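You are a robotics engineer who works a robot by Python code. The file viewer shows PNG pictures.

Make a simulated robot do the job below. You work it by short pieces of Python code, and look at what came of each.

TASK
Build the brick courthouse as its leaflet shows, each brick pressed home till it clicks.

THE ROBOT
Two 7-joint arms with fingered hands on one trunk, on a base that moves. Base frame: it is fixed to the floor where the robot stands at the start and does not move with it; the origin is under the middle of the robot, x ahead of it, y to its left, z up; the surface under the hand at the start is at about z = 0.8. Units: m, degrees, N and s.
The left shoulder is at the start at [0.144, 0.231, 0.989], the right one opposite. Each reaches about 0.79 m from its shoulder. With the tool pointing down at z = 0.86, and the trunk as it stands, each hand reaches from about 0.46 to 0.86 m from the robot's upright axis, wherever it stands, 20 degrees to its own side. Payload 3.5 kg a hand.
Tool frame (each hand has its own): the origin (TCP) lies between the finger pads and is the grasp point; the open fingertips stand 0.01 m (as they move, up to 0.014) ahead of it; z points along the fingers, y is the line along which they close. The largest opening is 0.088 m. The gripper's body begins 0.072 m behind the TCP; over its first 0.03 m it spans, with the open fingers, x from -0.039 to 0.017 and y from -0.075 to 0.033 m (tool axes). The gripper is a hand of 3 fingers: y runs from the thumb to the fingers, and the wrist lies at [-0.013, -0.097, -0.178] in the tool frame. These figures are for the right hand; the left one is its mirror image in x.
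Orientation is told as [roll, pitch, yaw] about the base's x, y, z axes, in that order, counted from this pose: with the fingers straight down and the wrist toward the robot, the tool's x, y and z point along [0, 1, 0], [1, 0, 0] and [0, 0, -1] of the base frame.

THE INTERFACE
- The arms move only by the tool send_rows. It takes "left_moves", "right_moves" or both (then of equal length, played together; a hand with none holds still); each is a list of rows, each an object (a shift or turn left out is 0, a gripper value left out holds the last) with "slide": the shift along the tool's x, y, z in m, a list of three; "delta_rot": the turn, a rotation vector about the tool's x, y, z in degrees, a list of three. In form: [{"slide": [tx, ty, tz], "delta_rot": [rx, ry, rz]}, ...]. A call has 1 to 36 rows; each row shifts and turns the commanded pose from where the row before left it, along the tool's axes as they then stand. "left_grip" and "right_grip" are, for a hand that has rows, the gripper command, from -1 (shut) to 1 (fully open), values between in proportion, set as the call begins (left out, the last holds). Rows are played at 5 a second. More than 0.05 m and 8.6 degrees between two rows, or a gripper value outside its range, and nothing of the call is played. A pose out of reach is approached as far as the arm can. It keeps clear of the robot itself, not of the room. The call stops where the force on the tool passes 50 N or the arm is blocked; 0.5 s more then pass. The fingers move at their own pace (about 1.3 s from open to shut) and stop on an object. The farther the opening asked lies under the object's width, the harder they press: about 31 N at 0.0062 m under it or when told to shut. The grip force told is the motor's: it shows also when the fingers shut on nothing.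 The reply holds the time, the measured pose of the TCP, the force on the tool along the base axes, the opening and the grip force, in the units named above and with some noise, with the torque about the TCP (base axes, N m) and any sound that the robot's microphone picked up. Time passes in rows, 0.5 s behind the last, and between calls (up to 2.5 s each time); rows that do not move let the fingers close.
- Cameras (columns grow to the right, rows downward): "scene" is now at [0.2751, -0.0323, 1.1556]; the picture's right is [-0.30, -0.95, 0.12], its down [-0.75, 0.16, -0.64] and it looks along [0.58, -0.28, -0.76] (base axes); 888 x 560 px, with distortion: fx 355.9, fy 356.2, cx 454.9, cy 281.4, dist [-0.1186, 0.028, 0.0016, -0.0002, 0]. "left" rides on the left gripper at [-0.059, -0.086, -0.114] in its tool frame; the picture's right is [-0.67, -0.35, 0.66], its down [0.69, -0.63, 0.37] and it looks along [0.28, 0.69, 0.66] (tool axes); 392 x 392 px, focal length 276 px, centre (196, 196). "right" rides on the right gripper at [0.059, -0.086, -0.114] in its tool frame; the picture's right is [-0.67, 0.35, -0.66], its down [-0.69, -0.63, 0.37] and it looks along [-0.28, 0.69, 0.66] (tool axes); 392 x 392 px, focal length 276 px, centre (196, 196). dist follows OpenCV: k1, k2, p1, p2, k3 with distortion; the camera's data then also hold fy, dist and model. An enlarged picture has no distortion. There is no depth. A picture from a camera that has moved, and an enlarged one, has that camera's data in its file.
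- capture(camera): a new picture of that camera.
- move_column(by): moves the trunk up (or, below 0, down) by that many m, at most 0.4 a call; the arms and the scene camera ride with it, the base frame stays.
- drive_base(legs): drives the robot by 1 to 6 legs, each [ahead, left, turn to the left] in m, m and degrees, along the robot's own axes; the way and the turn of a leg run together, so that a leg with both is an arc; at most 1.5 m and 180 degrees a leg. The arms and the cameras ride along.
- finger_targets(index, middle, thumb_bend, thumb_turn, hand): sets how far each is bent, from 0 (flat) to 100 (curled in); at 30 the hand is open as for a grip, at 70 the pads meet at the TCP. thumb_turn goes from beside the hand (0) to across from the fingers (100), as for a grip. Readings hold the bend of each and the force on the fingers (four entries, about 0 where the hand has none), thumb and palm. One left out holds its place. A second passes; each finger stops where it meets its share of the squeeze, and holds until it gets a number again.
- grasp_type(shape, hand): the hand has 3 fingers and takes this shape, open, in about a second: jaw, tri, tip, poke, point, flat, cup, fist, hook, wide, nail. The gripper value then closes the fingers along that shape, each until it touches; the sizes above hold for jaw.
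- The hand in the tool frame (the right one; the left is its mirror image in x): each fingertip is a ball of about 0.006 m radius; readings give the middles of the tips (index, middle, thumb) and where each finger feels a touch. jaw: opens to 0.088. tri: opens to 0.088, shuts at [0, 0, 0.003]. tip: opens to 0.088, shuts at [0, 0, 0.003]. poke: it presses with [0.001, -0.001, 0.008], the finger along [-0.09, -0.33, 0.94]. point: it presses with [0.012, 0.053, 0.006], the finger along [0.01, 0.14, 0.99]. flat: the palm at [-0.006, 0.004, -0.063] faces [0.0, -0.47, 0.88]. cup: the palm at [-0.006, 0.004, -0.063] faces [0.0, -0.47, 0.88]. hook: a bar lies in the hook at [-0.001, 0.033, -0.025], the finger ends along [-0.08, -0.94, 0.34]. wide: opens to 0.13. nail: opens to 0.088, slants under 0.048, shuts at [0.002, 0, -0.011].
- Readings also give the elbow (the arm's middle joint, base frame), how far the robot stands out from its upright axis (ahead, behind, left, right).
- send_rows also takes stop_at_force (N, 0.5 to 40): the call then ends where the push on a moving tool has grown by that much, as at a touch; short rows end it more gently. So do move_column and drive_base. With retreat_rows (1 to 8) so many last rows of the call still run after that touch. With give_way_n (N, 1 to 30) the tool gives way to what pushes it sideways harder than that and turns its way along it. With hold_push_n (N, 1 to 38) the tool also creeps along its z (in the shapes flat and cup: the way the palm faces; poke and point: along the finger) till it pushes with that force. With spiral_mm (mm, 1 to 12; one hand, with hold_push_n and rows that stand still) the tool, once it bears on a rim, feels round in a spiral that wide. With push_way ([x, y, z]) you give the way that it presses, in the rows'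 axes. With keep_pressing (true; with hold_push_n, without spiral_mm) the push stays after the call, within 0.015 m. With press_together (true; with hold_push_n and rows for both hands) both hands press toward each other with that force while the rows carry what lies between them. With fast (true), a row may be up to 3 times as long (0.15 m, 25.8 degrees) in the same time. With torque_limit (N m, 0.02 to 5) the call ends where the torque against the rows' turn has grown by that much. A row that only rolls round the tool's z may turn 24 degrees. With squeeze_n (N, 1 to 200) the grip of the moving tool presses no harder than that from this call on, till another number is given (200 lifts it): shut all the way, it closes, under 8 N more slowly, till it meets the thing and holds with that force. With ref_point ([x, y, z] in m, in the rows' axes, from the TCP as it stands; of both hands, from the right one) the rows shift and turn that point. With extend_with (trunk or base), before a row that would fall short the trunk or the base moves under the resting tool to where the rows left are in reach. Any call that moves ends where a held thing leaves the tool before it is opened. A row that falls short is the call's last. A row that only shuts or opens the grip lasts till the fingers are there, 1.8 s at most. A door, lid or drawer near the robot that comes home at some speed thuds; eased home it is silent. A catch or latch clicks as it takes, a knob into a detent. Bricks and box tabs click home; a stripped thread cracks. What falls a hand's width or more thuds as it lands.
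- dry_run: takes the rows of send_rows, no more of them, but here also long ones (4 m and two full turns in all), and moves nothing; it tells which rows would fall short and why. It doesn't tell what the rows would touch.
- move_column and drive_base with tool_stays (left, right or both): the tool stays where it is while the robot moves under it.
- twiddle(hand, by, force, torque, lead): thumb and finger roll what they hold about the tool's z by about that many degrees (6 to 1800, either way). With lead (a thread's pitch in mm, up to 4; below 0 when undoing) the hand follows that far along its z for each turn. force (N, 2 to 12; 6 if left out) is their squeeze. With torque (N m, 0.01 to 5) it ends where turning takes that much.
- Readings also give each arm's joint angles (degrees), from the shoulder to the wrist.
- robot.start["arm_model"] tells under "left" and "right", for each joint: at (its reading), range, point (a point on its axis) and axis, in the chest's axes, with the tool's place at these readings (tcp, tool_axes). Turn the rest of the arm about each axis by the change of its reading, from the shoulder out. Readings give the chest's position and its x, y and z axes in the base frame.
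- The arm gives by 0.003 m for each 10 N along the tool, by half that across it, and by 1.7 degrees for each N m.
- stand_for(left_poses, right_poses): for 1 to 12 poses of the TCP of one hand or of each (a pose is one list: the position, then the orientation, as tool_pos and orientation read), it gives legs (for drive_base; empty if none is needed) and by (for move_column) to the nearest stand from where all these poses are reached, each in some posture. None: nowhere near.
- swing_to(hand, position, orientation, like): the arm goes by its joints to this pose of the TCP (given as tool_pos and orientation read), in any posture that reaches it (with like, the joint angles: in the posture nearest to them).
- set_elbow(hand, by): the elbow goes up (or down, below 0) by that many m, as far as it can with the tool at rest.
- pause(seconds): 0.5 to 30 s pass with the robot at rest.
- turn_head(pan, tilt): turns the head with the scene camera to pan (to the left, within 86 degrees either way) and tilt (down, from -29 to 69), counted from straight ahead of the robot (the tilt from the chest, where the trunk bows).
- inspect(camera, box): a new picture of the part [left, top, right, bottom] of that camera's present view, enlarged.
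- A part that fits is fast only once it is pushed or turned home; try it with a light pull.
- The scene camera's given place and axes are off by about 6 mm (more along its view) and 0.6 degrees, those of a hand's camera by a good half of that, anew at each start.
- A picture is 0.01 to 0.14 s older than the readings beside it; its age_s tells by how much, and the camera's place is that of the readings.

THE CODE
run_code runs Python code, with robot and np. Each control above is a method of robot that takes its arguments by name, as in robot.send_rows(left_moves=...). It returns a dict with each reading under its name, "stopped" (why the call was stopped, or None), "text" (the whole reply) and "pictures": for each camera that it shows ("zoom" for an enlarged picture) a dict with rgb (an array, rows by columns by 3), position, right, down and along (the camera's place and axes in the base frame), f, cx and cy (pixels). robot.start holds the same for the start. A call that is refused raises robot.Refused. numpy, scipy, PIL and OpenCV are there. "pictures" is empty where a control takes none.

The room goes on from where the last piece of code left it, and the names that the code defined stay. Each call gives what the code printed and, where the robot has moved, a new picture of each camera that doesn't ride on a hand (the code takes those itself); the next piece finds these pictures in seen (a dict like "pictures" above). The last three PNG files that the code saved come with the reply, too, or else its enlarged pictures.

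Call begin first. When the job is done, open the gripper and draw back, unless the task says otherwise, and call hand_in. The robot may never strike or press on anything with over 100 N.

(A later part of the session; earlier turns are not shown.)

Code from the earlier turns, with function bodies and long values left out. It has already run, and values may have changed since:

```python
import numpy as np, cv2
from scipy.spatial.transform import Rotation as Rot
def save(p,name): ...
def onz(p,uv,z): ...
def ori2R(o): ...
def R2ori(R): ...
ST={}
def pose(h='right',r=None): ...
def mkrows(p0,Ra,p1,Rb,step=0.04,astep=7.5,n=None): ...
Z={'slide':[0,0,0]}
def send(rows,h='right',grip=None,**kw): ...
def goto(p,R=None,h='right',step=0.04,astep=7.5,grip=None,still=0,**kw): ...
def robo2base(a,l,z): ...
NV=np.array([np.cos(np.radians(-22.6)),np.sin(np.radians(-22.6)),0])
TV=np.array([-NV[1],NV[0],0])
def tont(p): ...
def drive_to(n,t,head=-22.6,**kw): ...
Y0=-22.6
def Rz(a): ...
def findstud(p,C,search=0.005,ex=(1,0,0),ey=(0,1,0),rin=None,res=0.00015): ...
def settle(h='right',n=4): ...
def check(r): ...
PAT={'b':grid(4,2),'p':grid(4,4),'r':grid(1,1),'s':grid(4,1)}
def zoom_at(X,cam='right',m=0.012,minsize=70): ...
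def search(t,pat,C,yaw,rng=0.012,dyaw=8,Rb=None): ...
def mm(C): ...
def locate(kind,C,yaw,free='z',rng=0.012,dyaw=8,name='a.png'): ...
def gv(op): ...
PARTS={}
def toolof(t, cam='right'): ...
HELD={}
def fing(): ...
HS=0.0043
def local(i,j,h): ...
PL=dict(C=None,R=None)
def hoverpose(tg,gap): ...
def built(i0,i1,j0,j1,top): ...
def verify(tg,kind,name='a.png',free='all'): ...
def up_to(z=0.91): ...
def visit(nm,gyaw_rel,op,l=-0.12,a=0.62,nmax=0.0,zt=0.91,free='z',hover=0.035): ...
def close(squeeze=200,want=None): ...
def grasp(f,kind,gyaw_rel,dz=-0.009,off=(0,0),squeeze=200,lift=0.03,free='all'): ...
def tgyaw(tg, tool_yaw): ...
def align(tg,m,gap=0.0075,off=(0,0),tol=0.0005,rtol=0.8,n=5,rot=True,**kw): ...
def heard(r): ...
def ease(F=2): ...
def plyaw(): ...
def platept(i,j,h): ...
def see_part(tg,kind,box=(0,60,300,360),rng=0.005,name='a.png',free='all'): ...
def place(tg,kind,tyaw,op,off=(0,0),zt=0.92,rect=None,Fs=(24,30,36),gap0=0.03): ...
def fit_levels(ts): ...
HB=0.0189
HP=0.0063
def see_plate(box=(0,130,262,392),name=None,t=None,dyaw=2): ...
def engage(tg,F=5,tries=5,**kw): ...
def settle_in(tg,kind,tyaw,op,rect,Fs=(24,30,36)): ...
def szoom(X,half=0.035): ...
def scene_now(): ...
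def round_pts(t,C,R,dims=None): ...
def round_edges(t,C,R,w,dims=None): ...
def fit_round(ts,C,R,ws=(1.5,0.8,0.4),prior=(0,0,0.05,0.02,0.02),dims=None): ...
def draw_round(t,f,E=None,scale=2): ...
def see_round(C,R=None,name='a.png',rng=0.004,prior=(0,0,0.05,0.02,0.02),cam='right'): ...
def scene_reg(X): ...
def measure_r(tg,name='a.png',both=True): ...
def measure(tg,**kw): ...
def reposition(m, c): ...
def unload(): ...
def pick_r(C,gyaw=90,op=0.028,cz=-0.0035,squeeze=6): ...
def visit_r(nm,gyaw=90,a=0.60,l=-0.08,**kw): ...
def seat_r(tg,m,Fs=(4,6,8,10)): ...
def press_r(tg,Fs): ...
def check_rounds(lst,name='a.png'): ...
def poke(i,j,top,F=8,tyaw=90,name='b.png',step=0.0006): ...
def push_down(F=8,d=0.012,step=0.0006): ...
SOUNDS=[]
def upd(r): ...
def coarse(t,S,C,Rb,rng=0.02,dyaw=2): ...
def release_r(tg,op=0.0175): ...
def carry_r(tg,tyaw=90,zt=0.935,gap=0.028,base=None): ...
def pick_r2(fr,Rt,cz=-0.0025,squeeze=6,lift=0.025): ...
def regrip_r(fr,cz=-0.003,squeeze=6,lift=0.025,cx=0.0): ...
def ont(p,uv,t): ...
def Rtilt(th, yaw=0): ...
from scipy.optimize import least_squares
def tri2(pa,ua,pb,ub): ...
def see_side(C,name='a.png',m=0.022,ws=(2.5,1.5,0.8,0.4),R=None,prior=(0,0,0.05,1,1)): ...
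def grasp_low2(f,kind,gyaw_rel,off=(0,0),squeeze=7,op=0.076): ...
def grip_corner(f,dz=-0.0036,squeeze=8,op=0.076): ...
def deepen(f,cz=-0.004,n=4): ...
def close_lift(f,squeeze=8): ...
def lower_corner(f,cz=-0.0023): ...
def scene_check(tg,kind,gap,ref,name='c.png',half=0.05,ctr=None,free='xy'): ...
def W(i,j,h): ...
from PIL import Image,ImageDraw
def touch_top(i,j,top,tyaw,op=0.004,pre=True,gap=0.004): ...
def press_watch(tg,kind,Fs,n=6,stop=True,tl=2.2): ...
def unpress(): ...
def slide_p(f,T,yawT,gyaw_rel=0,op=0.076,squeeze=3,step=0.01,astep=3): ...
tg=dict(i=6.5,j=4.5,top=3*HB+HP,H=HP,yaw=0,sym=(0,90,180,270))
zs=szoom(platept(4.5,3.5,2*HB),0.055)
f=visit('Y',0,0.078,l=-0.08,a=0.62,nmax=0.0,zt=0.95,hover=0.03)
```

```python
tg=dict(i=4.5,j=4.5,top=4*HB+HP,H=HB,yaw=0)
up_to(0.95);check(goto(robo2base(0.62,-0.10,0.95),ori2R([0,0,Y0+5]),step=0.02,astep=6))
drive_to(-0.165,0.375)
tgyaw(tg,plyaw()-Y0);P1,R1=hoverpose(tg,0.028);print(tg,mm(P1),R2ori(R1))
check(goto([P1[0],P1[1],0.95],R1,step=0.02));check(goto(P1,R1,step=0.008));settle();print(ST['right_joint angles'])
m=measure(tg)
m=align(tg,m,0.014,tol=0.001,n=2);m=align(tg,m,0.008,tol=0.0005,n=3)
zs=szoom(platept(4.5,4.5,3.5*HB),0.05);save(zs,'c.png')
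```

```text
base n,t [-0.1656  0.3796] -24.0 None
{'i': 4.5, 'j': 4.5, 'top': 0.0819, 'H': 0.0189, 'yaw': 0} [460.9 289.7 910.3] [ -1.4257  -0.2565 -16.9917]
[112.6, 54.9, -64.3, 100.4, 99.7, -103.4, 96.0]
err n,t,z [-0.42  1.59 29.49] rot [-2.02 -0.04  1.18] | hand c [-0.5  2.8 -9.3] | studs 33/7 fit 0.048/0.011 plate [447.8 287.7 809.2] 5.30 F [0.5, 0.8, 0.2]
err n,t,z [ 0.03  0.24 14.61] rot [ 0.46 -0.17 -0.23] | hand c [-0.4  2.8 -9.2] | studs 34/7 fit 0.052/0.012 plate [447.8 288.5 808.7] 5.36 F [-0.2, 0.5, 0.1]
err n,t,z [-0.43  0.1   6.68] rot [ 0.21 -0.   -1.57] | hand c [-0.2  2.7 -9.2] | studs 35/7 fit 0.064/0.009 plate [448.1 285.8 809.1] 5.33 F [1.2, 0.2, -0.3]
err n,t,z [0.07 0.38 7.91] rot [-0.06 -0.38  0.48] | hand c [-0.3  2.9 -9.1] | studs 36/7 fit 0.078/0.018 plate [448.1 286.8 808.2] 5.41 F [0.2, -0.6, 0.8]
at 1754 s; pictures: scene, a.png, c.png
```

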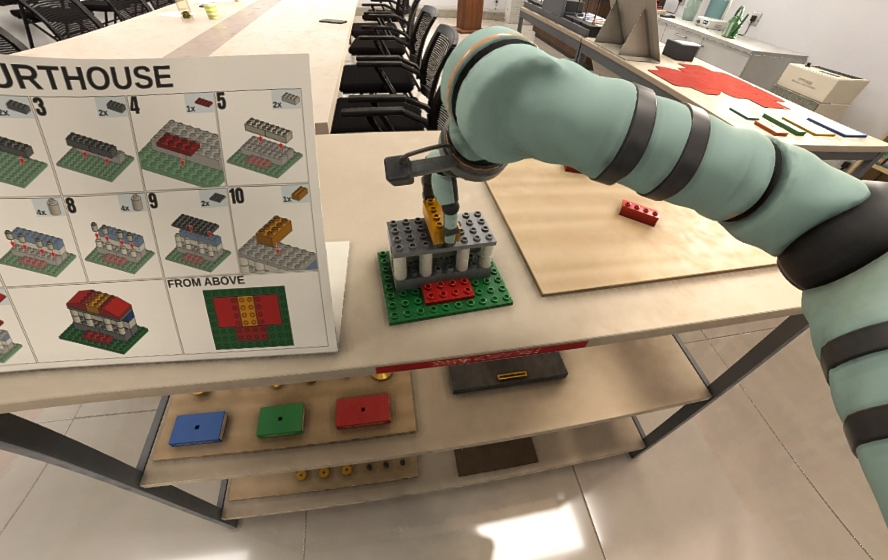

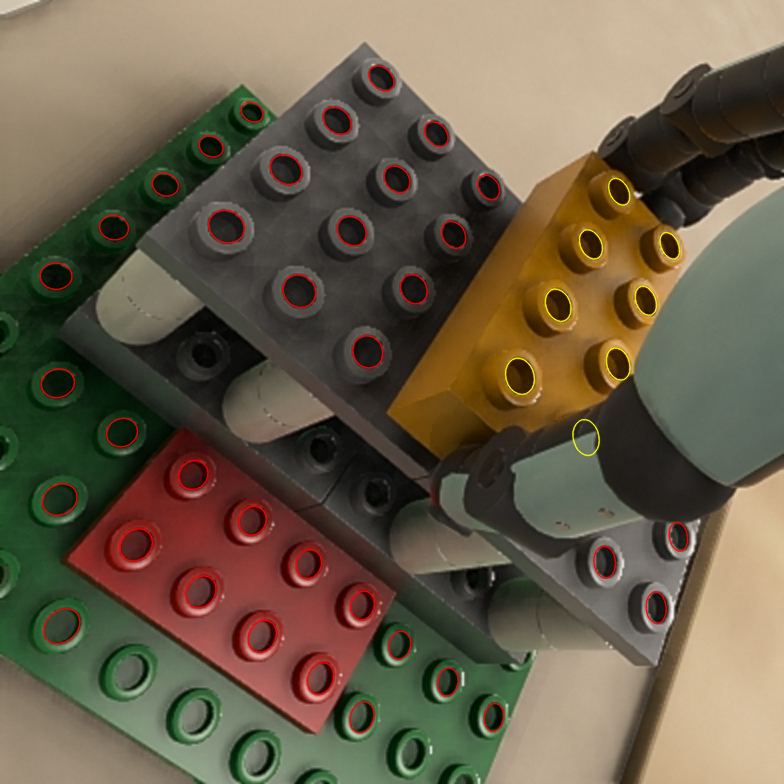

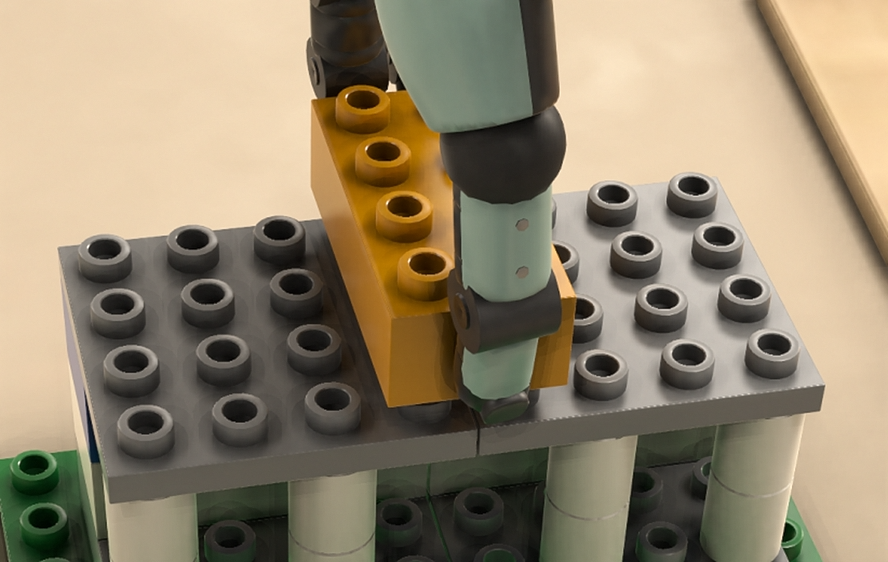

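```python
m=align(tg,m,0.0062,tol=0.0004,rot=False,n=5)
m,ok=engage(tg,5);print(ok)
```

```text
err n,t,z [-0.05  0.23  6.41] rot [-0.15 -0.41  0.5 ] | hand c [-0.4  2.9 -9.1] | studs 35/7 fit 0.056/0.023 plate [448.9 287.5 809. ] 5.38 F [-0.1, 0.7, 0.1]
touch True [0.2, 0.3, 2.2] None
err n,t,z [ 0.61 -0.4   3.62] rot [ 0.08 -0.54  0.2 ] | hand c [-0.5  3.1 -9.7] | studs 35/7 fit 0.073/0.028 plate [446.5 288.  809.7] 5.47 F [1.2, 0.1, 4.8]
err n,t,z [ 0.73 -0.44  3.55] rot [ 0.1  -0.59  0.15] | hand c [-1.   3.1 -8.8] | studs 35/7 fit 0.060/0.022 plate [448.9 286.3 808. ] 6.50 F [-0.1, -0.2, -2.1]
err n,t,z [-0.09  0.98  6.67] rot [ 0.   -0.46 -0.64] | hand c [-0.5  2.9 -9.1] | studs 35/7 fit 0.060/0.020 plate [448.  286.8 809.2] 6.66 F [0.2, -0.3, 0.6]
err n,t,z [-0.48 -0.16  5.07] rot [-0.02 -0.44 -0.68] | hand c [-0.5  2.9 -9.1] | studs 35/7 fit 0.059/0.023 plate [448.4 287.1 809.4] 6.71 F [-1.0, 0.7, -0.1]
err n,t,z [ 0.53 -0.08  6.01] rot [-0.02 -0.48 -0.63] | hand c [-0.5  2.9 -9.1] | studs 35/7 fit 0.068/0.018 plate [448.5 286.3 809.7] 6.78 F [0.0, 0.3, 0.1]
err n,t,z [ 0.52 -0.27  5.29] rot [-0.02 -0.44 -0.66] | hand c [-0.5  2.9 -9.1] | studs 35/7 fit 0.072/0.020 plate [448.4 287.2 809.5] 6.65 F [0.0, -0.2, -0.9]
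touch True [0.6, 0.1, -0.5] None
err n,t,z [ 0.63 -0.42  3.61] rot [-0.14 -0.61  0.09] | hand c [-0.6  3.  -9.7] | studs 35/7 fit 0.081/0.021 plate [446.4 286.3 809.1] 6.14 F [-0.5, -0.1, 4.7]
err n,t,z [ 0.69 -0.43  3.51] rot [-0.08 -0.64  0.12] | hand c [-0.7  3.  -9.1] | studs 35/7 fit 0.072/0.024 plate [446.9 287.9 809.2] 6.02 F [0.8, -0.1, -1.7]
err n,t,z [ 0.76 -0.59  5.39] rot [-0.01 -0.3   0.15] | hand c [-0.5  3.  -9.1] | studs 35/7 fit 0.064/0.018 plate [446.4 288.2 809.7] 5.90 F [-0.2, 0.2, -0.4]
err n,t,z [-0.26 -0.48  5.74] rot [-0.09 -0.27  0.13] | hand c [-0.5  3.  -9.1] | studs 35/7 fit 0.054/0.024 plate [445.4 287.9 809.7] 5.89 F [-0.7, 0.3, 0.2]
err n,t,z [-0.06  0.38  5.09] rot [-0.09 -0.28  0.13] | hand c [-0.5  3.  -9. ] | studs 35/7 fit 0.072/0.021 plate [446.4 287.5 809.9] 5.89 F [0.5, 0.0, -0.4]
err n,t,z [ 0.34 -0.22  6.13] rot [-0.07 -0.15  0.12] | hand c [-0.4  2.8 -9.2] | studs 36/7 fit 0.062/0.020 plate [447.1 287.6 809.8] 5.86 F [0.8, 0.3, 0.2]
touch True [0.7, 0.9, 1.5] None
err n,t,z [ 0.66 -0.41  3.53] rot [-0.19 -0.67  0.11] | hand c [-0.5  3.1 -9.7] | studs 35/7 fit 0.072/0.022 plate [446.  287.8 809.6] 6.08 F [0.5, 0.5, 3.1]
err n,t,z [ 0.52 -0.36  3.66] rot [-0.21 -0.6   0.07] | hand c [-0.4  2.8 -9.1] | studs 35/7 fit 0.077/0.020 plate [446.5 288.6 808.9] 5.83 F [0.3, 0.0, -0.9]
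err n,t,z [ 0.15 -0.19  4.01] rot [-0.13 -0.37  0.07] | hand c [-0.3  2.7 -9.6] | studs 35/7 fit 0.068/0.006 plate [445.3 289.1 811.2] 6.04 F [-0.3, -0.6, -1.8]
touch True [-0.1, -0.7, 1.8] None
err n,t,z [ 0.46 -0.33  3.71] rot [-0.19 -0.29  0.11] | hand c [ -0.7   3.1 -10.2] | studs 35/7 fit 0.060/0.013 plate [446.2 287.6 809.7] 6.24 F [0.9, -0.9, 4.4]
err n,t,z [ 0.15 -0.19  4.03] rot [-0.19 -0.12  0.08] | hand c [-0.3  2.8 -9.8] | studs 35/7 fit 0.072/0.003 plate [445.5 287.1 810.1] 6.03 F [-0.6, -0.1, -0.4]
err n,t,z [ 0.08 -0.16  5.27] rot [0.   0.05 0.04] | hand c [-0.1  2.8 -9.9] | studs 35/7 fit 0.067/0.008 plate [445.3 288.9 808.8] 5.44 F [-0.6, -0.1, -0.3]
touch True [0.3, 1.0, -0.2] None
err n,t,z [ 0.3  -0.27  3.89] rot [ 0.01 -0.35  0.15] | hand c [ -0.3   2.7 -10.3] | studs 35/7 fit 0.073/0.008 plate [443.3 289.6 808.6] 5.84 F [0.1, -0.1, 4.8]
True
at 1786 s; pictures: scene, a.png
```

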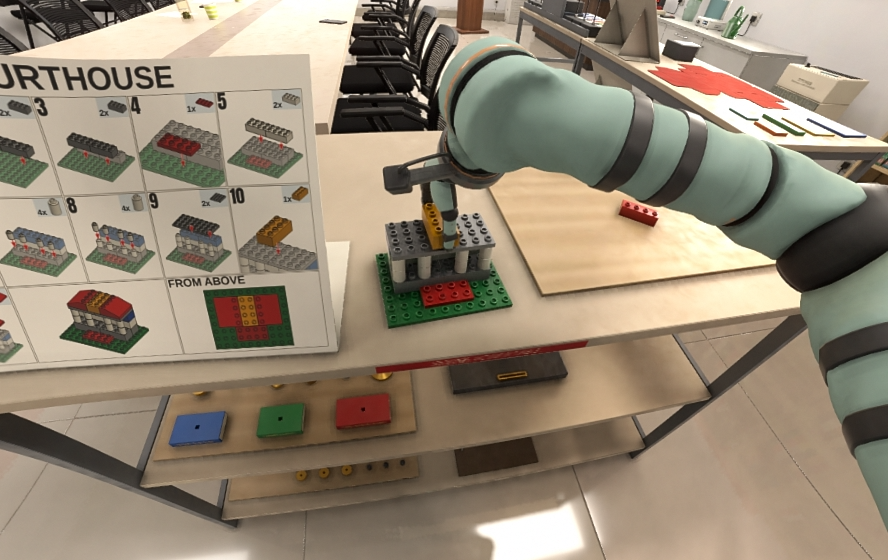

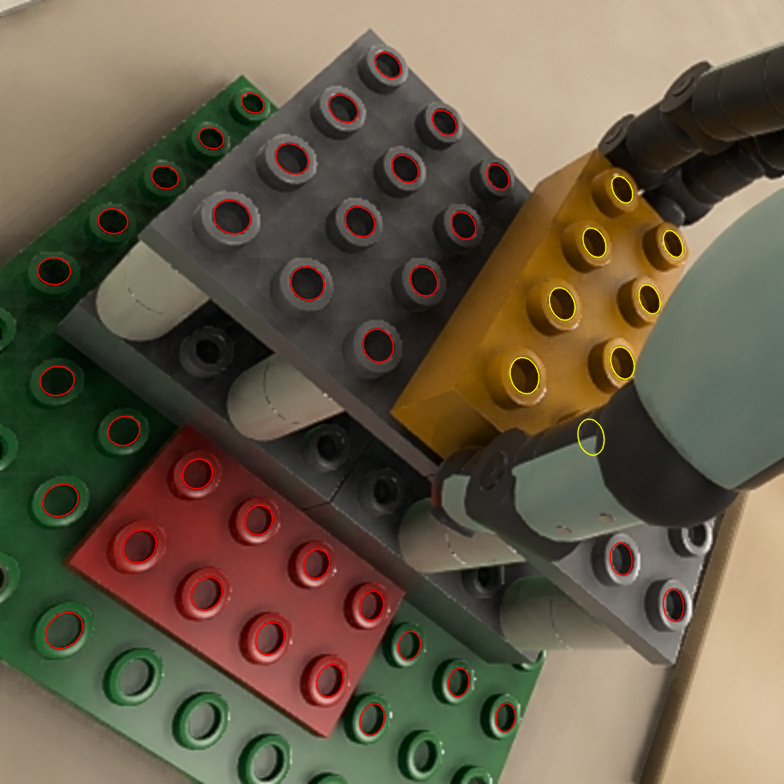

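```python
ease(1);r=send([Z]*3,grip=-1,squeeze_n=2);r=send([Z]*2,grip=gv(0.066));r=send([Z]*3,grip=gv(0.078));upd(robot.pause(seconds=0.5));fing();print(ST['right_ft_force'])
P,R=pose();r=send(mkrows(P,R,P+[0,0,0.018],R,0.003),stop_at_force=3);print(r['stopped']);r=goto(P+[0,0,0.032]);print(r['stopped']);settle()
v=see_part(dict(tg,top=tg['top']+0.0036),'b',box=(0,130,262,392))
assert np.abs(v['e']).max()<0.0012
touch_top(4.5,4.5,tg['top'],0,gap=0.0036)
hs=press_watch(tg,'b',(10,15,19,22,25,28,31),tl=2.8)
```

```text
eased [0.3, -0.7, 0.4] None
   tips [[8.1, 44.7, 3.5], [-7.6, 44.6, 2.4], [-0.1, -46.3, 3.0]] forces [0.0, 0.0, 0.0, 0.0, 0.0, 0.0] open 0.0771 gf 0.1 []
[0.3, 0.1, 0.2]
None
None
part err [ 0.07 -0.19  0.27] rot [ 0.15 -0.29  0.06] studs 31/8 fit 0.061/0.015 plate [444.2 289.7 809.3] 5.87 tcp rel [-2.4 -2.1 21.9] F [0.1, 0.3, 0.6]
touch at 12.4 [0.5, 0.0, 2.4] True
   tips [[6.3, 8.5, 2.7], [-6.8, 8.0, 2.8], [-0.1, -9.0, 2.8]] forces [1.4, 0.3, 0.0, 0.0, 0.1, 0.1] open 0.0037 gf 0.1 ['right_touch: [[0.0046, 0.0093, 0.01], [-0.0107, 0.0067, 0.01], -]']
press 10 [1.59, -0.45, 8.27] [-0.06, -0.11, 0.04] None HEARD None [5.2, 5.0, 0.1, 0.0, 0.1, 0.1]
part err [-0.55  0.58  2.45] rot [0.7  0.32 0.48] studs 35/3 fit 0.079/0.000 plate [443.6 288.7 810. ] 5.95 tcp rel [-1.5  1.  14. ] F [2.3, -1.5, 9.9]
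   gap 4.45
press 15 [2.31, -0.68, 13.39] [0.0, -0.12, -0.04] None HEARD None [10.6, 3.3, 0.1, 0.1, 0.7, 0.0]
part err [-0.47  0.49  2.07] rot [0.96 0.55 0.5 ] studs 35/3 fit 0.070/0.000 plate [444.  290.4 810. ] 5.96 tcp rel [-1.5  1.  13.6] F [2.0, -1.6, 13.8]
   gap 4.07
press 19 [1.88, -1.45, 17.34] [-0.07, -0.1, -0.06] None HEARD None [9.4, 6.5, 0.0, 0.1, 3.6, 0.0]
part err [0.54 0.6  0.86] rot [0.46 2.66 0.58] studs 35/3 fit 0.066/0.000 plate [444.7 288.3 808.5] 5.82 tcp rel [-1.9  1.4 12.5] F [1.4, -0.9, 19.3]
   gap 2.86
   *** SOUND 1806.7 click
press 22 [2.86, -1.45, 20.7] [-0.06, -0.16, -0.01] None HEARD click [14.8, 7.2, 0.1, 0.0, 0.0, 0.1]
part err [-0.67  0.65 -0.59] rot [ 0.57 -0.1   0.63] studs 36/3 fit 0.063/0.000 plate [444.4 289.2 810.7] 5.93 tcp rel [-1.9  1.6 10.8] F [2.3, -0.8, 22.0]
   gap 1.41
at 1807 s; pictures: scene, a.png
```

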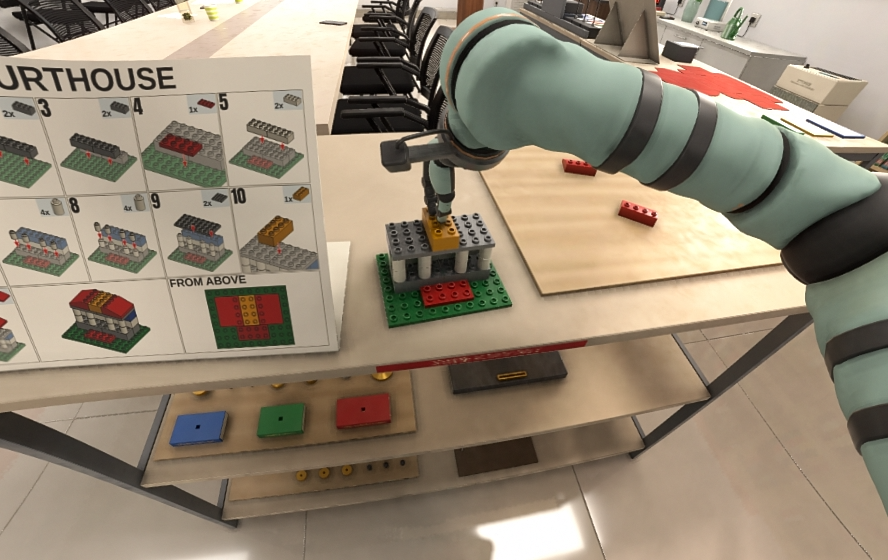

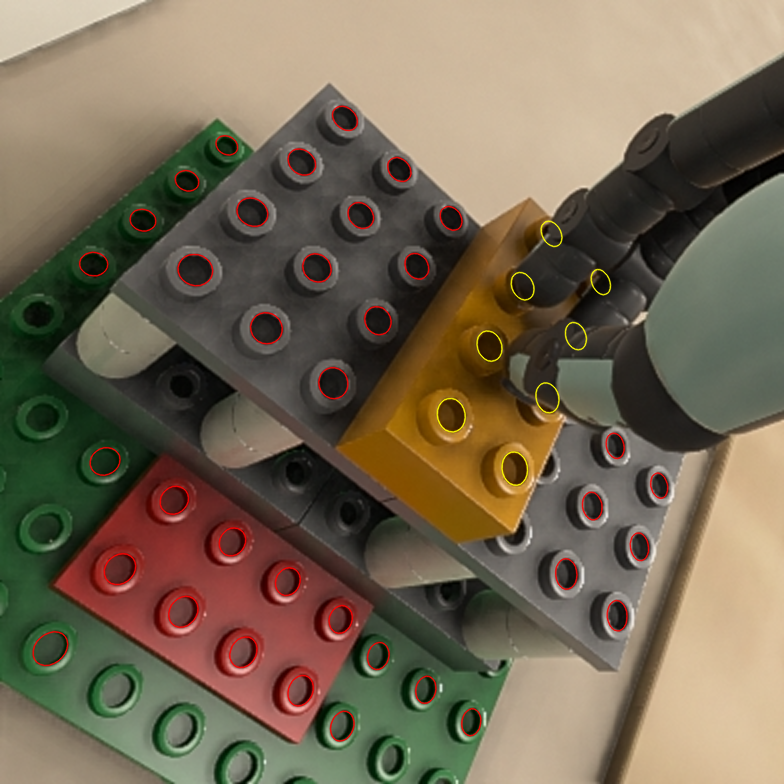

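```python
r=send([Z]*6,hold_push_n=27);print(r['right_mean force'],heard(r),ST['right_finger forces'])
unpress();v=verify(tg,'b');built(4,5,3,6,tg['top'])
zs=szoom(platept(4.5,3.5,3*HB),0.05);save(zs,'c.png');print(SOUNDS[-3:])
```

```text
[2.55, -0.58, 26.4] None [14.0, 6.2, 0.0, 0.0, 7.0, 0.0]
eased [-0.6, -0.1, 4.5]
seat err [-0.1   0.03  0.62] rot [-0.14 -0.32  0.14] studs 32/7 fit 0.038/0.002 plate [444.8 290.1 808.9] 5.93
[(1514.4, 'click'), (1714.7, 'click'), (1806.7, 'click')]
at 1815 s; pictures: scene, a.png, c.png
```

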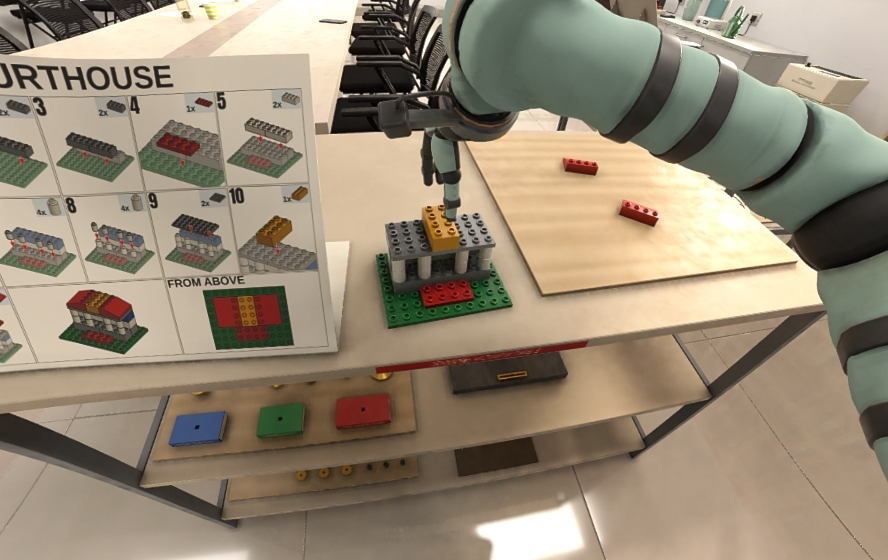

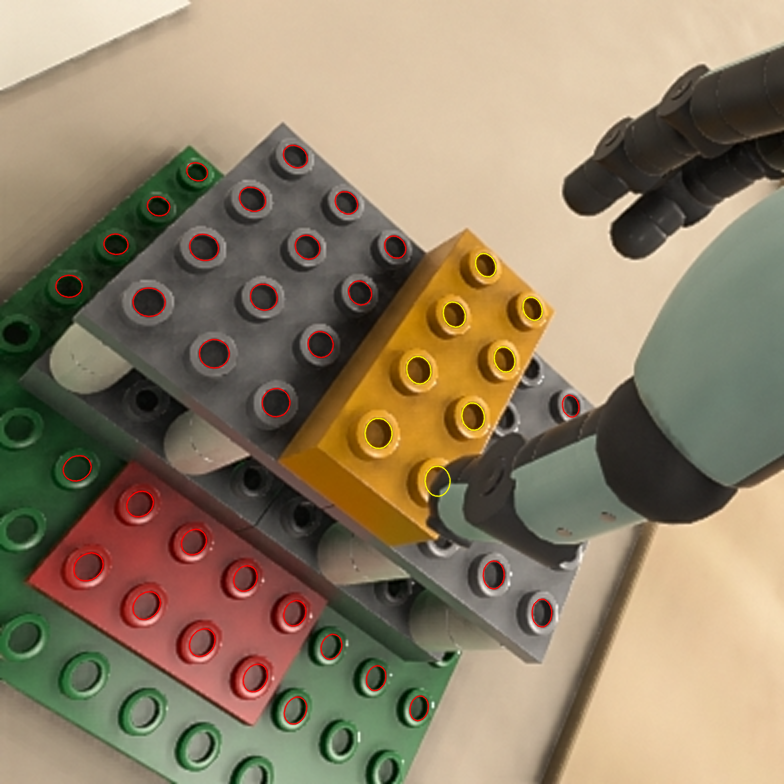

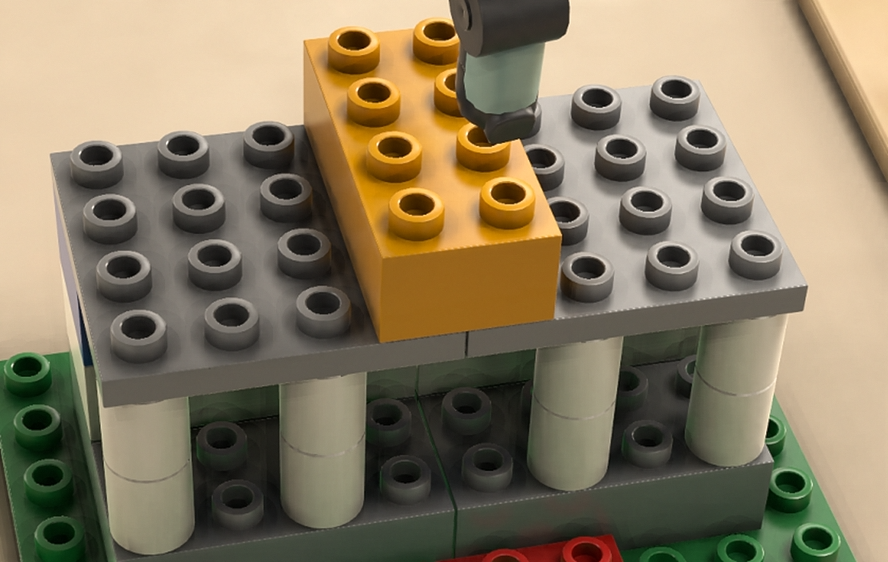

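```python
up_to(0.96);upd(robot.grasp_type(shape='tri',hand='right'))
g=PARTS['S1'];n_,t_=tont(g['C']);drive_to(n_-0.62,t_+0.08)
Rt=ori2R([0,0,g['yaw']]);G=g['C']+Rz(g['yaw'])@np.array([0,-0.009,0])+0.003*NV-0.003*TV
check(goto([G[0],G[1],0.95],Rt,grip=gv(0.078)));check(goto([G[0],G[1],0.865],Rt));settle();print(ST['right_joint angles'])
f=locate('s',g['C']+[0,0,0.003],g['yaw'],'xy')
ts=zoom_at(np.array([f['C']+f['R']@np.array([x,y,z]) for x in (-0.032,0.032) for y in (0.008,-0.04) for z in (0,-0.023)]),'right',m=0.005);save(ts,'b.png')
zs=szoom(G-[0,0,0.01],0.04);save(zs,'c.png')
```

```text
base n,t [-0.0717  0.0062] -24.0 None
[93.7, 52.5, -46.1, 92.2, 108.2, -86.5, 27.6]
part [547.3 -74.4 829. ] yaw 53.49 n 4 err 0.008 0.01 score 3.36
at 1823 s; pictures: scene, a.png, b.png, c.png
```

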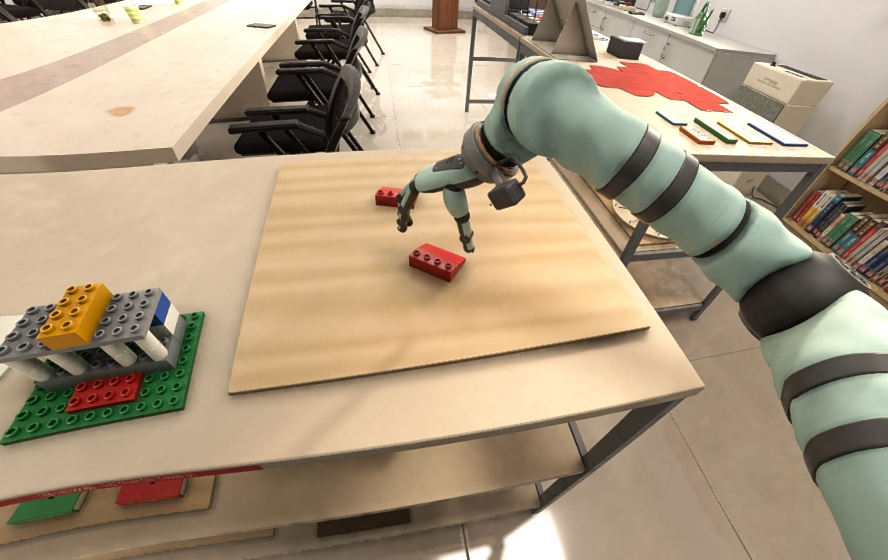

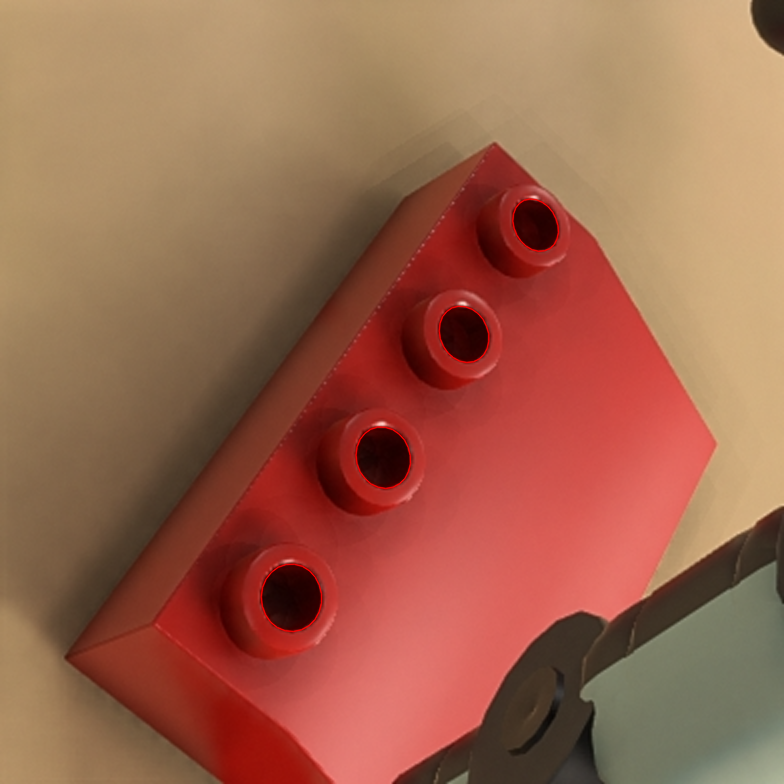

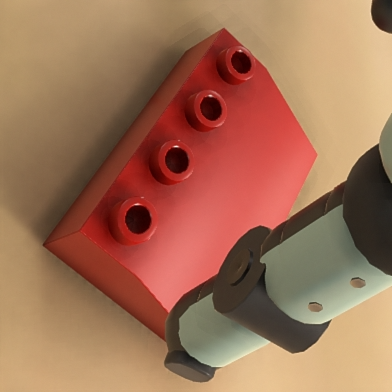

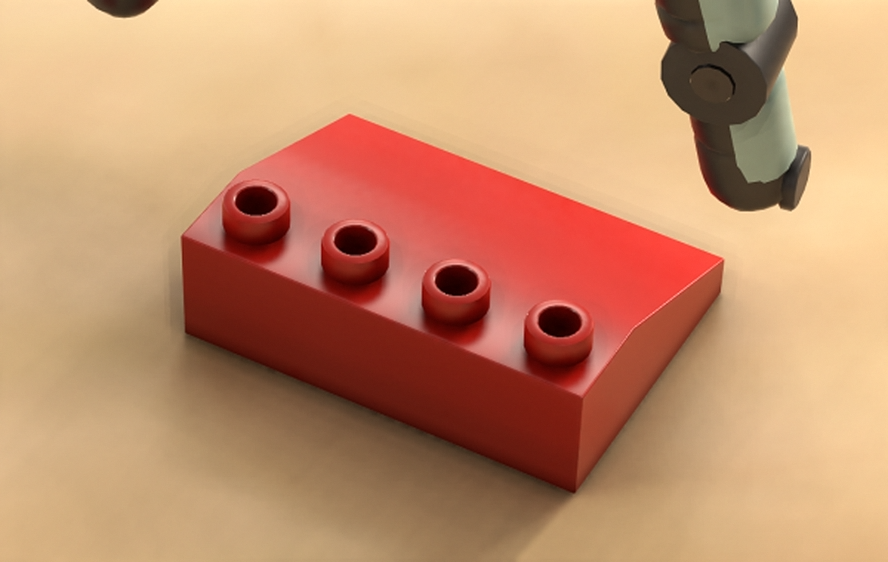

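```python
from scipy.ndimage import map_coordinates,gaussian_filter
def slope_model(a=0.03185,yh=0.00785,yk=-0.008,yl=-0.03985,zl=-0.0168):
    zt,zb=-HS,-HS-HB
    prof=[(yh,zb),(yh,zt),(yk,zt),(yl,zl),(yl,zb)];n=len(prof)
    def nrm(k):
        (y0,z0),(y1,z1)=prof[k%n],prof[(k+1)%n];v=np.array([0,z1-z0,-(y1-y0)]);return v/np.linalg.norm(v)
    E=[]
    for k in range(n):
        E.append((np.array([-a,*prof[k]]),np.array([a,*prof[k]]),nrm(k-1),nrm(k)))
        for s in (-1,1): E.append((np.array([s*a,*prof[k]]),np.array([s*a,*prof[(k+1)%n]]),nrm(k),np.array([s,0,0.])))
    return E
SM=slope_model();SCEN=np.array([0,-0.012,-0.016])
def projn(t,X):
    d=np.atleast_2d(X)-t['position'];z=d@t['along'];return np.c_[t['cx']+t['f']*(d@t['right'])/z,t['cy']+t['f']*(d@t['down'])/z]
def slope_obs(t,C,R,w):
    if 'ch' not in t:
        im=gaussian_filter(t['rgb'].astype(float),(0.7,0.7,0));t['ims']=im;t['ch']=(im[...,0]-im[...,1])/(im.sum(2)+20)
    H_,W_=t['ch'].shape;obs=[];cen=projn(t,C+R@SCEN)[0]
    sc=t['f']/np.linalg.norm(C-t['position'])*0.001
    studs=projn(t,np.r_[PAT['s'],PAT['s']-[0,0,0.003]]@R.T+C)
    for A,B,n1,n2 in SM:
        v=t['position']-(C+R@(A+B)/2);v/=np.linalg.norm(v);f1,f2=(R@n1)@v,(R@n2)@v
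        if f1*f2>0 or min(abs(f1),abs(f2))<0.03: continue
        L=np.linalg.norm(B-A);k=max(int(L/0.002),2);ss=(np.arange(k)+0.5)/k;X=A+ss[:,None]*(B-A);U=projn(t,X@R.T+C)
        d=U[-1]-U[0];d/=np.linalg.norm(d);nn=np.array([-d[1],d[0]])
        if nn@(U.mean(0)-cen)<0: nn=-nn
        o=np.arange(-w*sc,w*sc+0.01,0.25)
        for x,u in zip(X,U):
            if not(6<u[0]<W_-6 and 6<u[1]<H_-6) or np.linalg.norm(studs-u,axis=1).min()<5.3*sc: continue
            def smp(img,q): p=u+q[:,None]*nn;return map_coordinates(img,[p[:,1],p[:,0]],order=1,mode='nearest')
            ci,co=smp(t['ch'],o-2.5),smp(t['ch'],o+2.5)
            g=np.sqrt(sum((smp(t['ims'][...,c],o+0.75)-smp(t['ims'][...,c],o-0.75))**2 for c in range(3)))
            ok=(ci>0.17)&(ci-co>0.08)
            if not ok.any(): continue
            j=np.argmax(g*ok)
            if j==0 or j==len(o)-1 or g[j]<6: continue
            obs.append((x,u+o[j]*nn,nn,sc))
    return obs
def fit_slope(ts,C,R,ws=(2.0,1.0,0.6),prior=0.002):
    C0,R0=C.copy(),R.copy();SO=[]
    for t in ts:
        so=[]
        for p in PAT['s']:
            try:
                Y,s=findstud(t,C+R@p,0.002,R[:,0],R[:,1])
                if s>0.6: so.append((p,projn(t,Y)[0],t['f']/np.linalg.norm(C-t['position'])*0.001))
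            except Exception: pass
        SO.append(so)
    for w in ws:
        OB=[slope_obs(t,C,R,w) for t in ts]
        def res(x):
            R1=Rot.from_rotvec(x[3:]*0.01).as_matrix()@R;C1=C+x[:3]*0.001;out=[]
            for t,ob,so in zip(ts,OB,SO):
                if ob:
                    U=projn(t,np.array([o[0] for o in ob])@R1.T+C1);out.append(((U-np.array([o[1] for o in ob]))*np.array([o[2] for o in ob])).sum(1)/ob[0][3])
                for p,u,sc in so: out.append(3*(projn(t,C1+R1@p)[0]-u)/sc)
            out.append(prior*np.degrees(Rot.from_matrix(R1@R0.T).as_rotvec()));out.append(0.01*(C1-C0)*1000)
            return np.concatenate(out)
        s=least_squares(res,np.zeros(6),loss='soft_l1',f_scale=0.1);R=Rot.from_rotvec(s.x[3:]*0.01).as_matrix()@R;C=C+s.x[:3]*0.001
    r=s.fun[:-6]
    return dict(C=C,R=R,OB=OB,SO=SO,err=np.median(np.abs(r)),n=[len(o) for o in OB],ns=[len(o) for o in SO],yaw=np.degrees(np.arctan2(R[1,0],R[0,0])),t=ts[0])
def draw_slope(t,fs,k=0,scale=2):
    im=Image.fromarray(t['rgb']);im=im.resize((im.width*scale,im.height*scale),Image.BICUBIC);d=ImageDraw.Draw(im)
    for A,B,n1,n2 in SM:
        v=t['position']-(fs['C']+fs['R']@(A+B)/2)
        if (fs['R']@n1)@v>0 or (fs['R']@n2)@v>0:
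            U=(projn(t,np.array([A,B])@fs['R'].T+fs['C'])+0.5)*scale;d.line([*U[0],*U[1]],fill=(255,255,0))
    for o in fs['OB'][k]:
        u=(o[1]+0.5)*scale;d.ellipse([u[0]-1.5,u[1]-1.5,u[0]+1.5,u[1]+1.5],fill=(0,255,255))
    for p,u,sc in fs['SO'][k]:
        u=(u+0.5)*scale;d.ellipse([u[0]-2,u[1]-2,u[0]+2,u[1]+2],fill=(0,255,0))
    return np.array(im)
def tilt_of(R,Rref): return np.degrees(Rot.from_matrix(Rref.T@R).as_rotvec())
fs=fit_slope([ts],f['C'],f['R']);print(mm(fs['C']),tilt_of(fs['R'],f['R']),fs['err'],fs['n'],fs['ns']);Image.fromarray(draw_slope(ts,fs)).save('a.png')
X=onz(zs,(405,260),0.829);print((X-f['C'])*1000)
fz=fit_slope([zs],X,f['R']);print(mm(fz['C']),tilt_of(fz['R'],f['R']),fz['err'],fz['n'],fz['ns']);Image.fromarray(draw_slope(zs,fz,scale=1)).save('b.png')
```

```text
[547.3 -74.3 828.9] [ 0.5972 -0.0551 -0.0317] 0.06058266221242874 [89] [4]
[0.9656 0.2028 0.    ]
[549.  -74.1 828.1] [ 0.037  -0.0154 -0.0317] 0.01967771753449696 [115] [4]
at 1823 s; pictures: a.png, b.png
```

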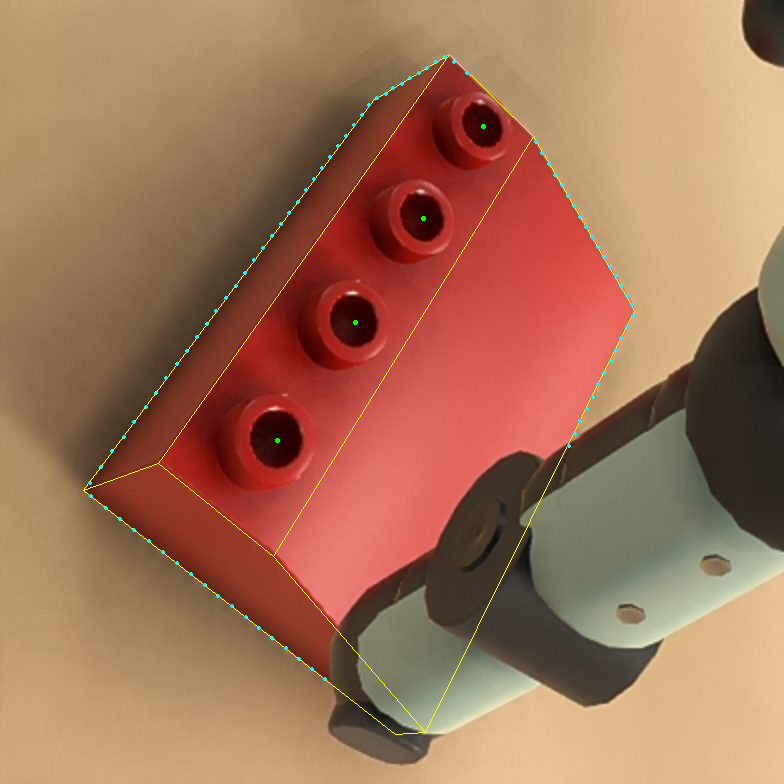

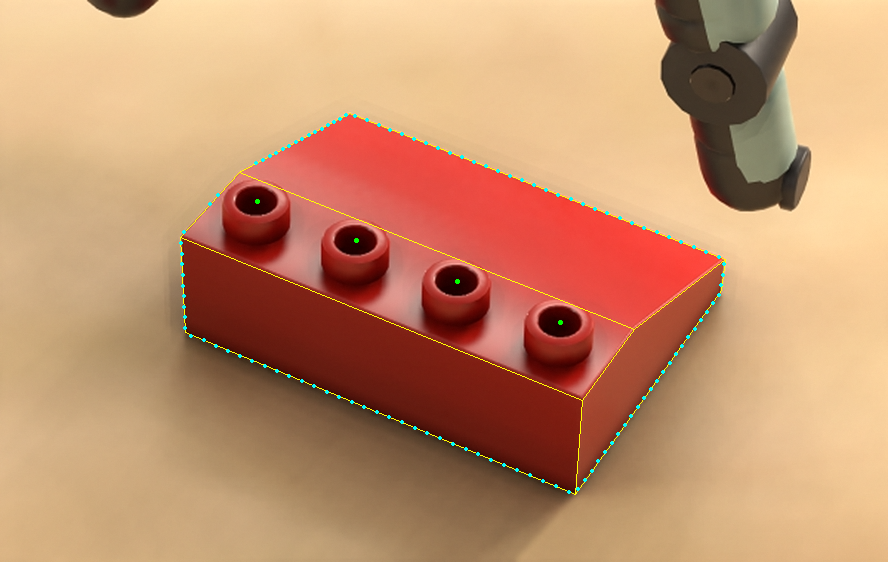

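```python
SCOR=np.array([[x,y,z] for x in (-0.032,0.032) for y in (0.008,-0.04) for z in (0,-0.023)])
def see_slope(C,R,name='a.png',ws=(2.0,1.0,0.6),find=True):
    t=zoom_at(SCOR@R.T+C,'right',m=0.004)
    if find:
        s,C1,R1=search(t,PAT['s'],C,0,0.004,4,Rb=R)
        if s>2.0: C,R=C1,R1
    fs=fit_slope([t],C,R,ws);fs['P'],fs['Rt']=toolof(t)
    if name: Image.fromarray(draw_slope(t,fs)).save(name)
    return fs
def held_slope(name='a.png'):
    P,R=pose();fs=see_slope(P+R@HELD['c'],R@HELD['R'],name)
    HELD.update(kind='s',c=fs['Rt'].T@(fs['C']-fs['P']),R=fs['Rt'].T@fs['R'])
    print('slope',mm(fs['C']),'yaw',round(fs['yaw']-Y0,1),'tilt',tilt_of(fs['R'],Rz(fs['yaw'])).round(2),'c',(HELD['c']*1000).round(1),round(fs['err'],3),fs['n'],fs['ns']);return fs
def grasp_s(fs,gyaw_rel,dz=-0.0075,squeeze=12,op=0.078,lift=0.02,oy=-0.009):
    def G_(fs):
        Rt=ori2R([0,0,fs['yaw']+gyaw_rel]);return fs['C']+Rz(fs['yaw'])@np.array([0,oy,0])-Rt[:,1]*0.002,Rt
    G,Rt=G_(fs);check(send(mkrows(fs['P'],fs['Rt'],G+[0,0,0.016],Rt,0.01),grip=gv(op),squeeze_n=200));settle()
    fs=see_slope(fs['C'],fs['R']);G,Rt=G_(fs);print(mm(fs['C']),round(fs['yaw']-Y0,1),fs['n'],fs['ns'])
    check(send(mkrows(fs['P'],fs['Rt'],G+[0,0,0.008],Rt,0.008)));check(goto(G+[0,0,dz],Rt,step=0.004,stop_at_force=4));settle()
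    fs=see_slope(fs['C'],fs['R']);print('in tool',(fs['Rt'].T@(fs['C']-fs['P'])*1000).round(1))
    r=send([Z]*4,grip=gv(0.067),squeeze_n=squeeze);close(squeeze);fing()
    P,R=pose();HELD.update(kind='s',c=R.T@(fs['C']-P),R=R.T@fs['R'])
    check(goto(P+[0,0,lift],step=0.005));settle();fing();return held_slope()
fs['P'],fs['Rt']=toolof(ts)
fs=grasp_s(fs,0)
```

```text
[548.1 -73.7 828.5] 53.5 [81] [4]
in tool [ 9.9  2.8 -8. ]
closed 0 0.0579 12.1 [-0.6, 0.1, 0.8]
   tips [[7.0, 35.2, 2.8], [-8.1, 34.9, 3.0], [0.1, -36.1, 3.0]] forces [6.4, 5.2, 0.0, 0.0, 11.2, 0.0] open 0.0579 gf 12.1 ['right_touch: [[0.007, 0.0308, 0.0027], [-0.0078, 0.0315, 0.0031], [-0.0001, -0.0322, 0.0027]]']
   tips [[6.8, 34.0, 2.4], [-6.9, 34.7, 3.2], [-0.6, -36.1, 3.0]] forces [6.4, 4.9, 0.0, 0.0, 11.3, 0.0] open 0.0594 gf 11.8 ['right_touch: [[0.0075, 0.031, 0.0026], [-0.0069, 0.0311, 0.0029], [-0.0014, -0.0331, 0.0034]]']
slope [547.5 -75.7 847.5] yaw 55.6 tilt [-0.44 -0.42 -0.  ] c [ 9.9  1.1 -7.8] 0.054 [69] [4]
at 1833 s; pictures: scene, a.png
```

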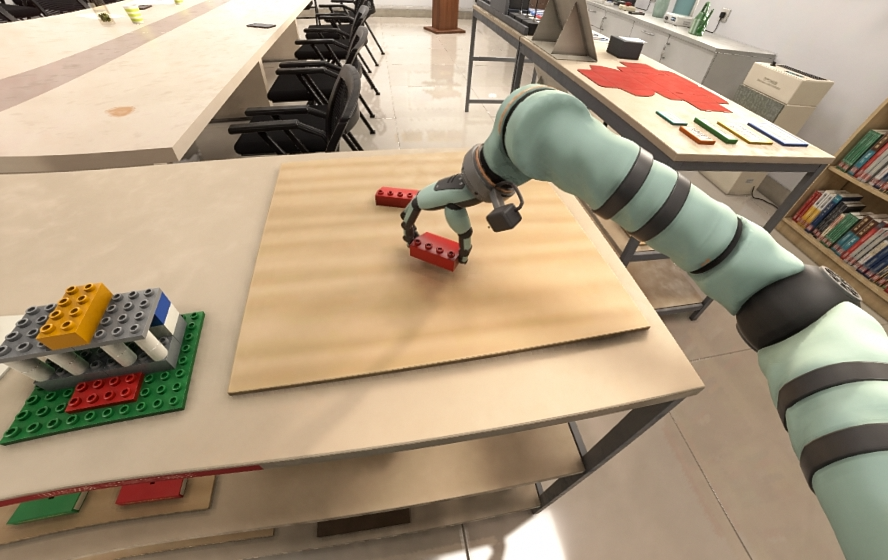

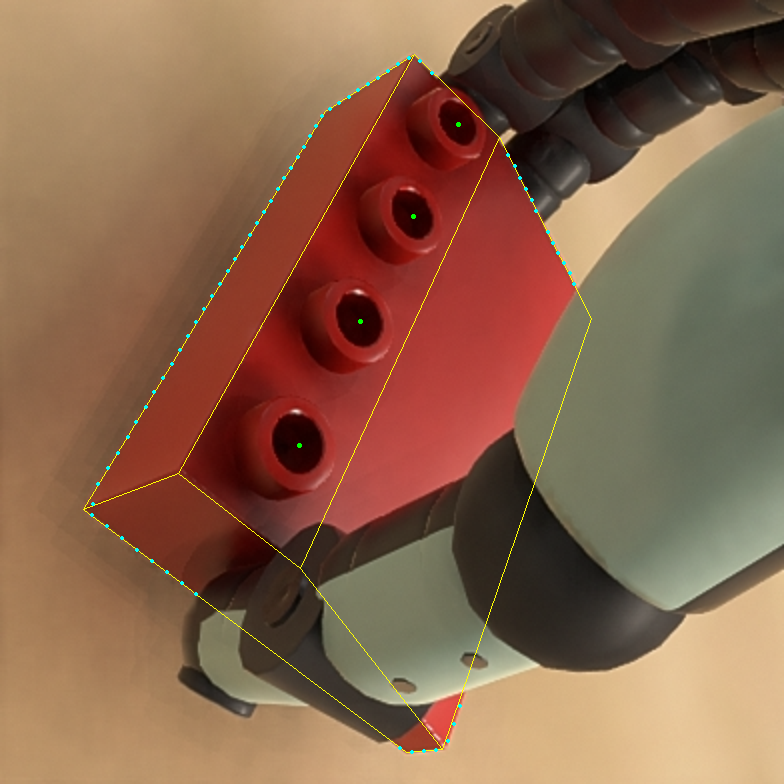

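```python
BOXES=[]
def set_boxes(fp,extra=()):
    BOXES.clear()
    for (i0,i1,j0,j1,z0,z1) in [(4,5,3,6,3*HB+HP,4*HB+HP+0.001)]+list(extra):
        a=local(i0-0.53,j0-0.53,z0-HS);b=local(i1+0.53,j1+0.53,z1-HS);BOXES.append((fp['C'],fp['R'],np.minimum(a,b),np.maximum(a,b)))
def hidden(X,cam):
    for C,R,lo,hi in BOXES:
        o=R.T@(X-C);d=R.T@(cam-X);t0=(lo-o)/d;t1=(hi-o)/d
        a=np.minimum(t0,t1).max();b=np.maximum(t0,t1).min()
        if a<b and b>0.012: return True
    return False
_slope_obs0=slope_obs if 'slope_obs0' not in globals() else slope_obs0
slope_obs0=_slope_obs0
def slope_obs(t,C,R,w):
    return [o for o in slope_obs0(t,C,R,w) if not hidden(C+R@o[0],t['position'])]
SB=np.array([0,-0.016,-HS-HB])
def measure_s(tg,name='a.png',held=True,gap=0.002,find=True):
    fp=see_plate();set_boxes(fp);P,R=toolof(fp['t'])
    T=fp['C']+fp['R']@local(tg['i'],tg['j'],tg['top']);RT=fp['R']@Rz(tg['yaw'])
    fs=see_slope(P+R@HELD['c'],R@HELD['R'],name) if held else see_slope(T+[0,0,gap],RT,name,find=find)
    if held: HELD.update(c=fs['Rt'].T@(fs['C']-fs['P']),R=fs['Rt'].T@fs['R'])
    B=fs['C']+fs['R']@SB;TB=T+RT@SB;e=fp['R'].T@(B-TB);er=np.degrees(Rot.from_matrix(fp['R'].T@fs['R']@RT.T@fp['R']).as_rotvec())
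    print(f"err n,t,z {(e*1000).round(2)} rot {er.round(2)} | c {(fs['Rt'].T@(fs['C']-fs['P'])*1000).round(1)} studs {len(fp['k'])} fit {fp['err']:.3f}/{fs['err']:.3f} {fs['n']}{fs['ns']} plate {mm(fp['C'])} {fp['yaw']-Y0:.2f} F {ST['right_ft_force']}")
    return dict(e=e,er=er,P=P,R=R,B=B,TB=TB,RT=RT,fs=fs,fp=fp)
def align_s(tg,m,gap,off=(0,0),tol=0.0005,rot=True,rtol=0.8,n=4,step=0.004,gain=1.0):
    for k in range(n):
        d=np.array([off[0],off[1],gap])-m['e']
        if k>0 and np.abs(d[:2]).max()<tol and abs(d[2])<max(tol,0.0006) and (not rot or np.abs(m['er']).max()<rtol): break
        Q=m['RT']@m['fs']['R'].T if rot and np.abs(m['er']).max()>0.5*rtol else np.eye(3)
        P1=m['B']+Q@(m['P']-m['B'])+m['fp']['R']@d*(gain if k else 1)
        r=send(mkrows(m['P'],m['R'],P1,Q@m['R'],step,2.0)+[Z]);settle();m=measure_s(tg)
    return m
tg=dict(i=6,j=4.5,top=4*HB+HP,H=HB,yaw=0,sym=(0,))
up_to(0.96);check(goto(robo2base(0.62,-0.10,0.96),ori2R([0,0,Y0+5]),step=0.02,astep=6))
drive_to(-0.165,0.355)
R1=PL['R']@Rz(tg['yaw'])@HELD['R'].T;P1=platept(tg['i'],tg['j'],tg['top']+0.032)-R1@HELD['c']-0.004*PL['R'][:,1];print(mm(P1),R2ori(R1))
check(goto([P1[0],P1[1],0.96],R1,step=0.02));check(goto(P1,R1,step=0.008));settle();print(ST['right_joint angles'])
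m=measure_s(tg)
zs=szoom(platept(5.5,4.5,4*HB),0.055);save(zs,'c.png')
```

```text
base n,t [-0.1697  0.3597] -23.9 None
[463.1 253.9 915. ] [  0.1685   0.3953 -18.9213]
[113.1, 56.9, -65.0, 99.0, 100.7, -100.9, 94.2]
err n,t,z [ 1.17 -1.8  32.4 ] rot [ 0.63  0.3  -1.1 ] | c [ 9.8  1.6 -8.1] studs 33 fit 0.071/0.054 [67][4] plate [443.5 289.4 811.2] 6.03 F [0.8, 0.4, 0.0]
at 1843 s; pictures: scene, a.png, c.png
```

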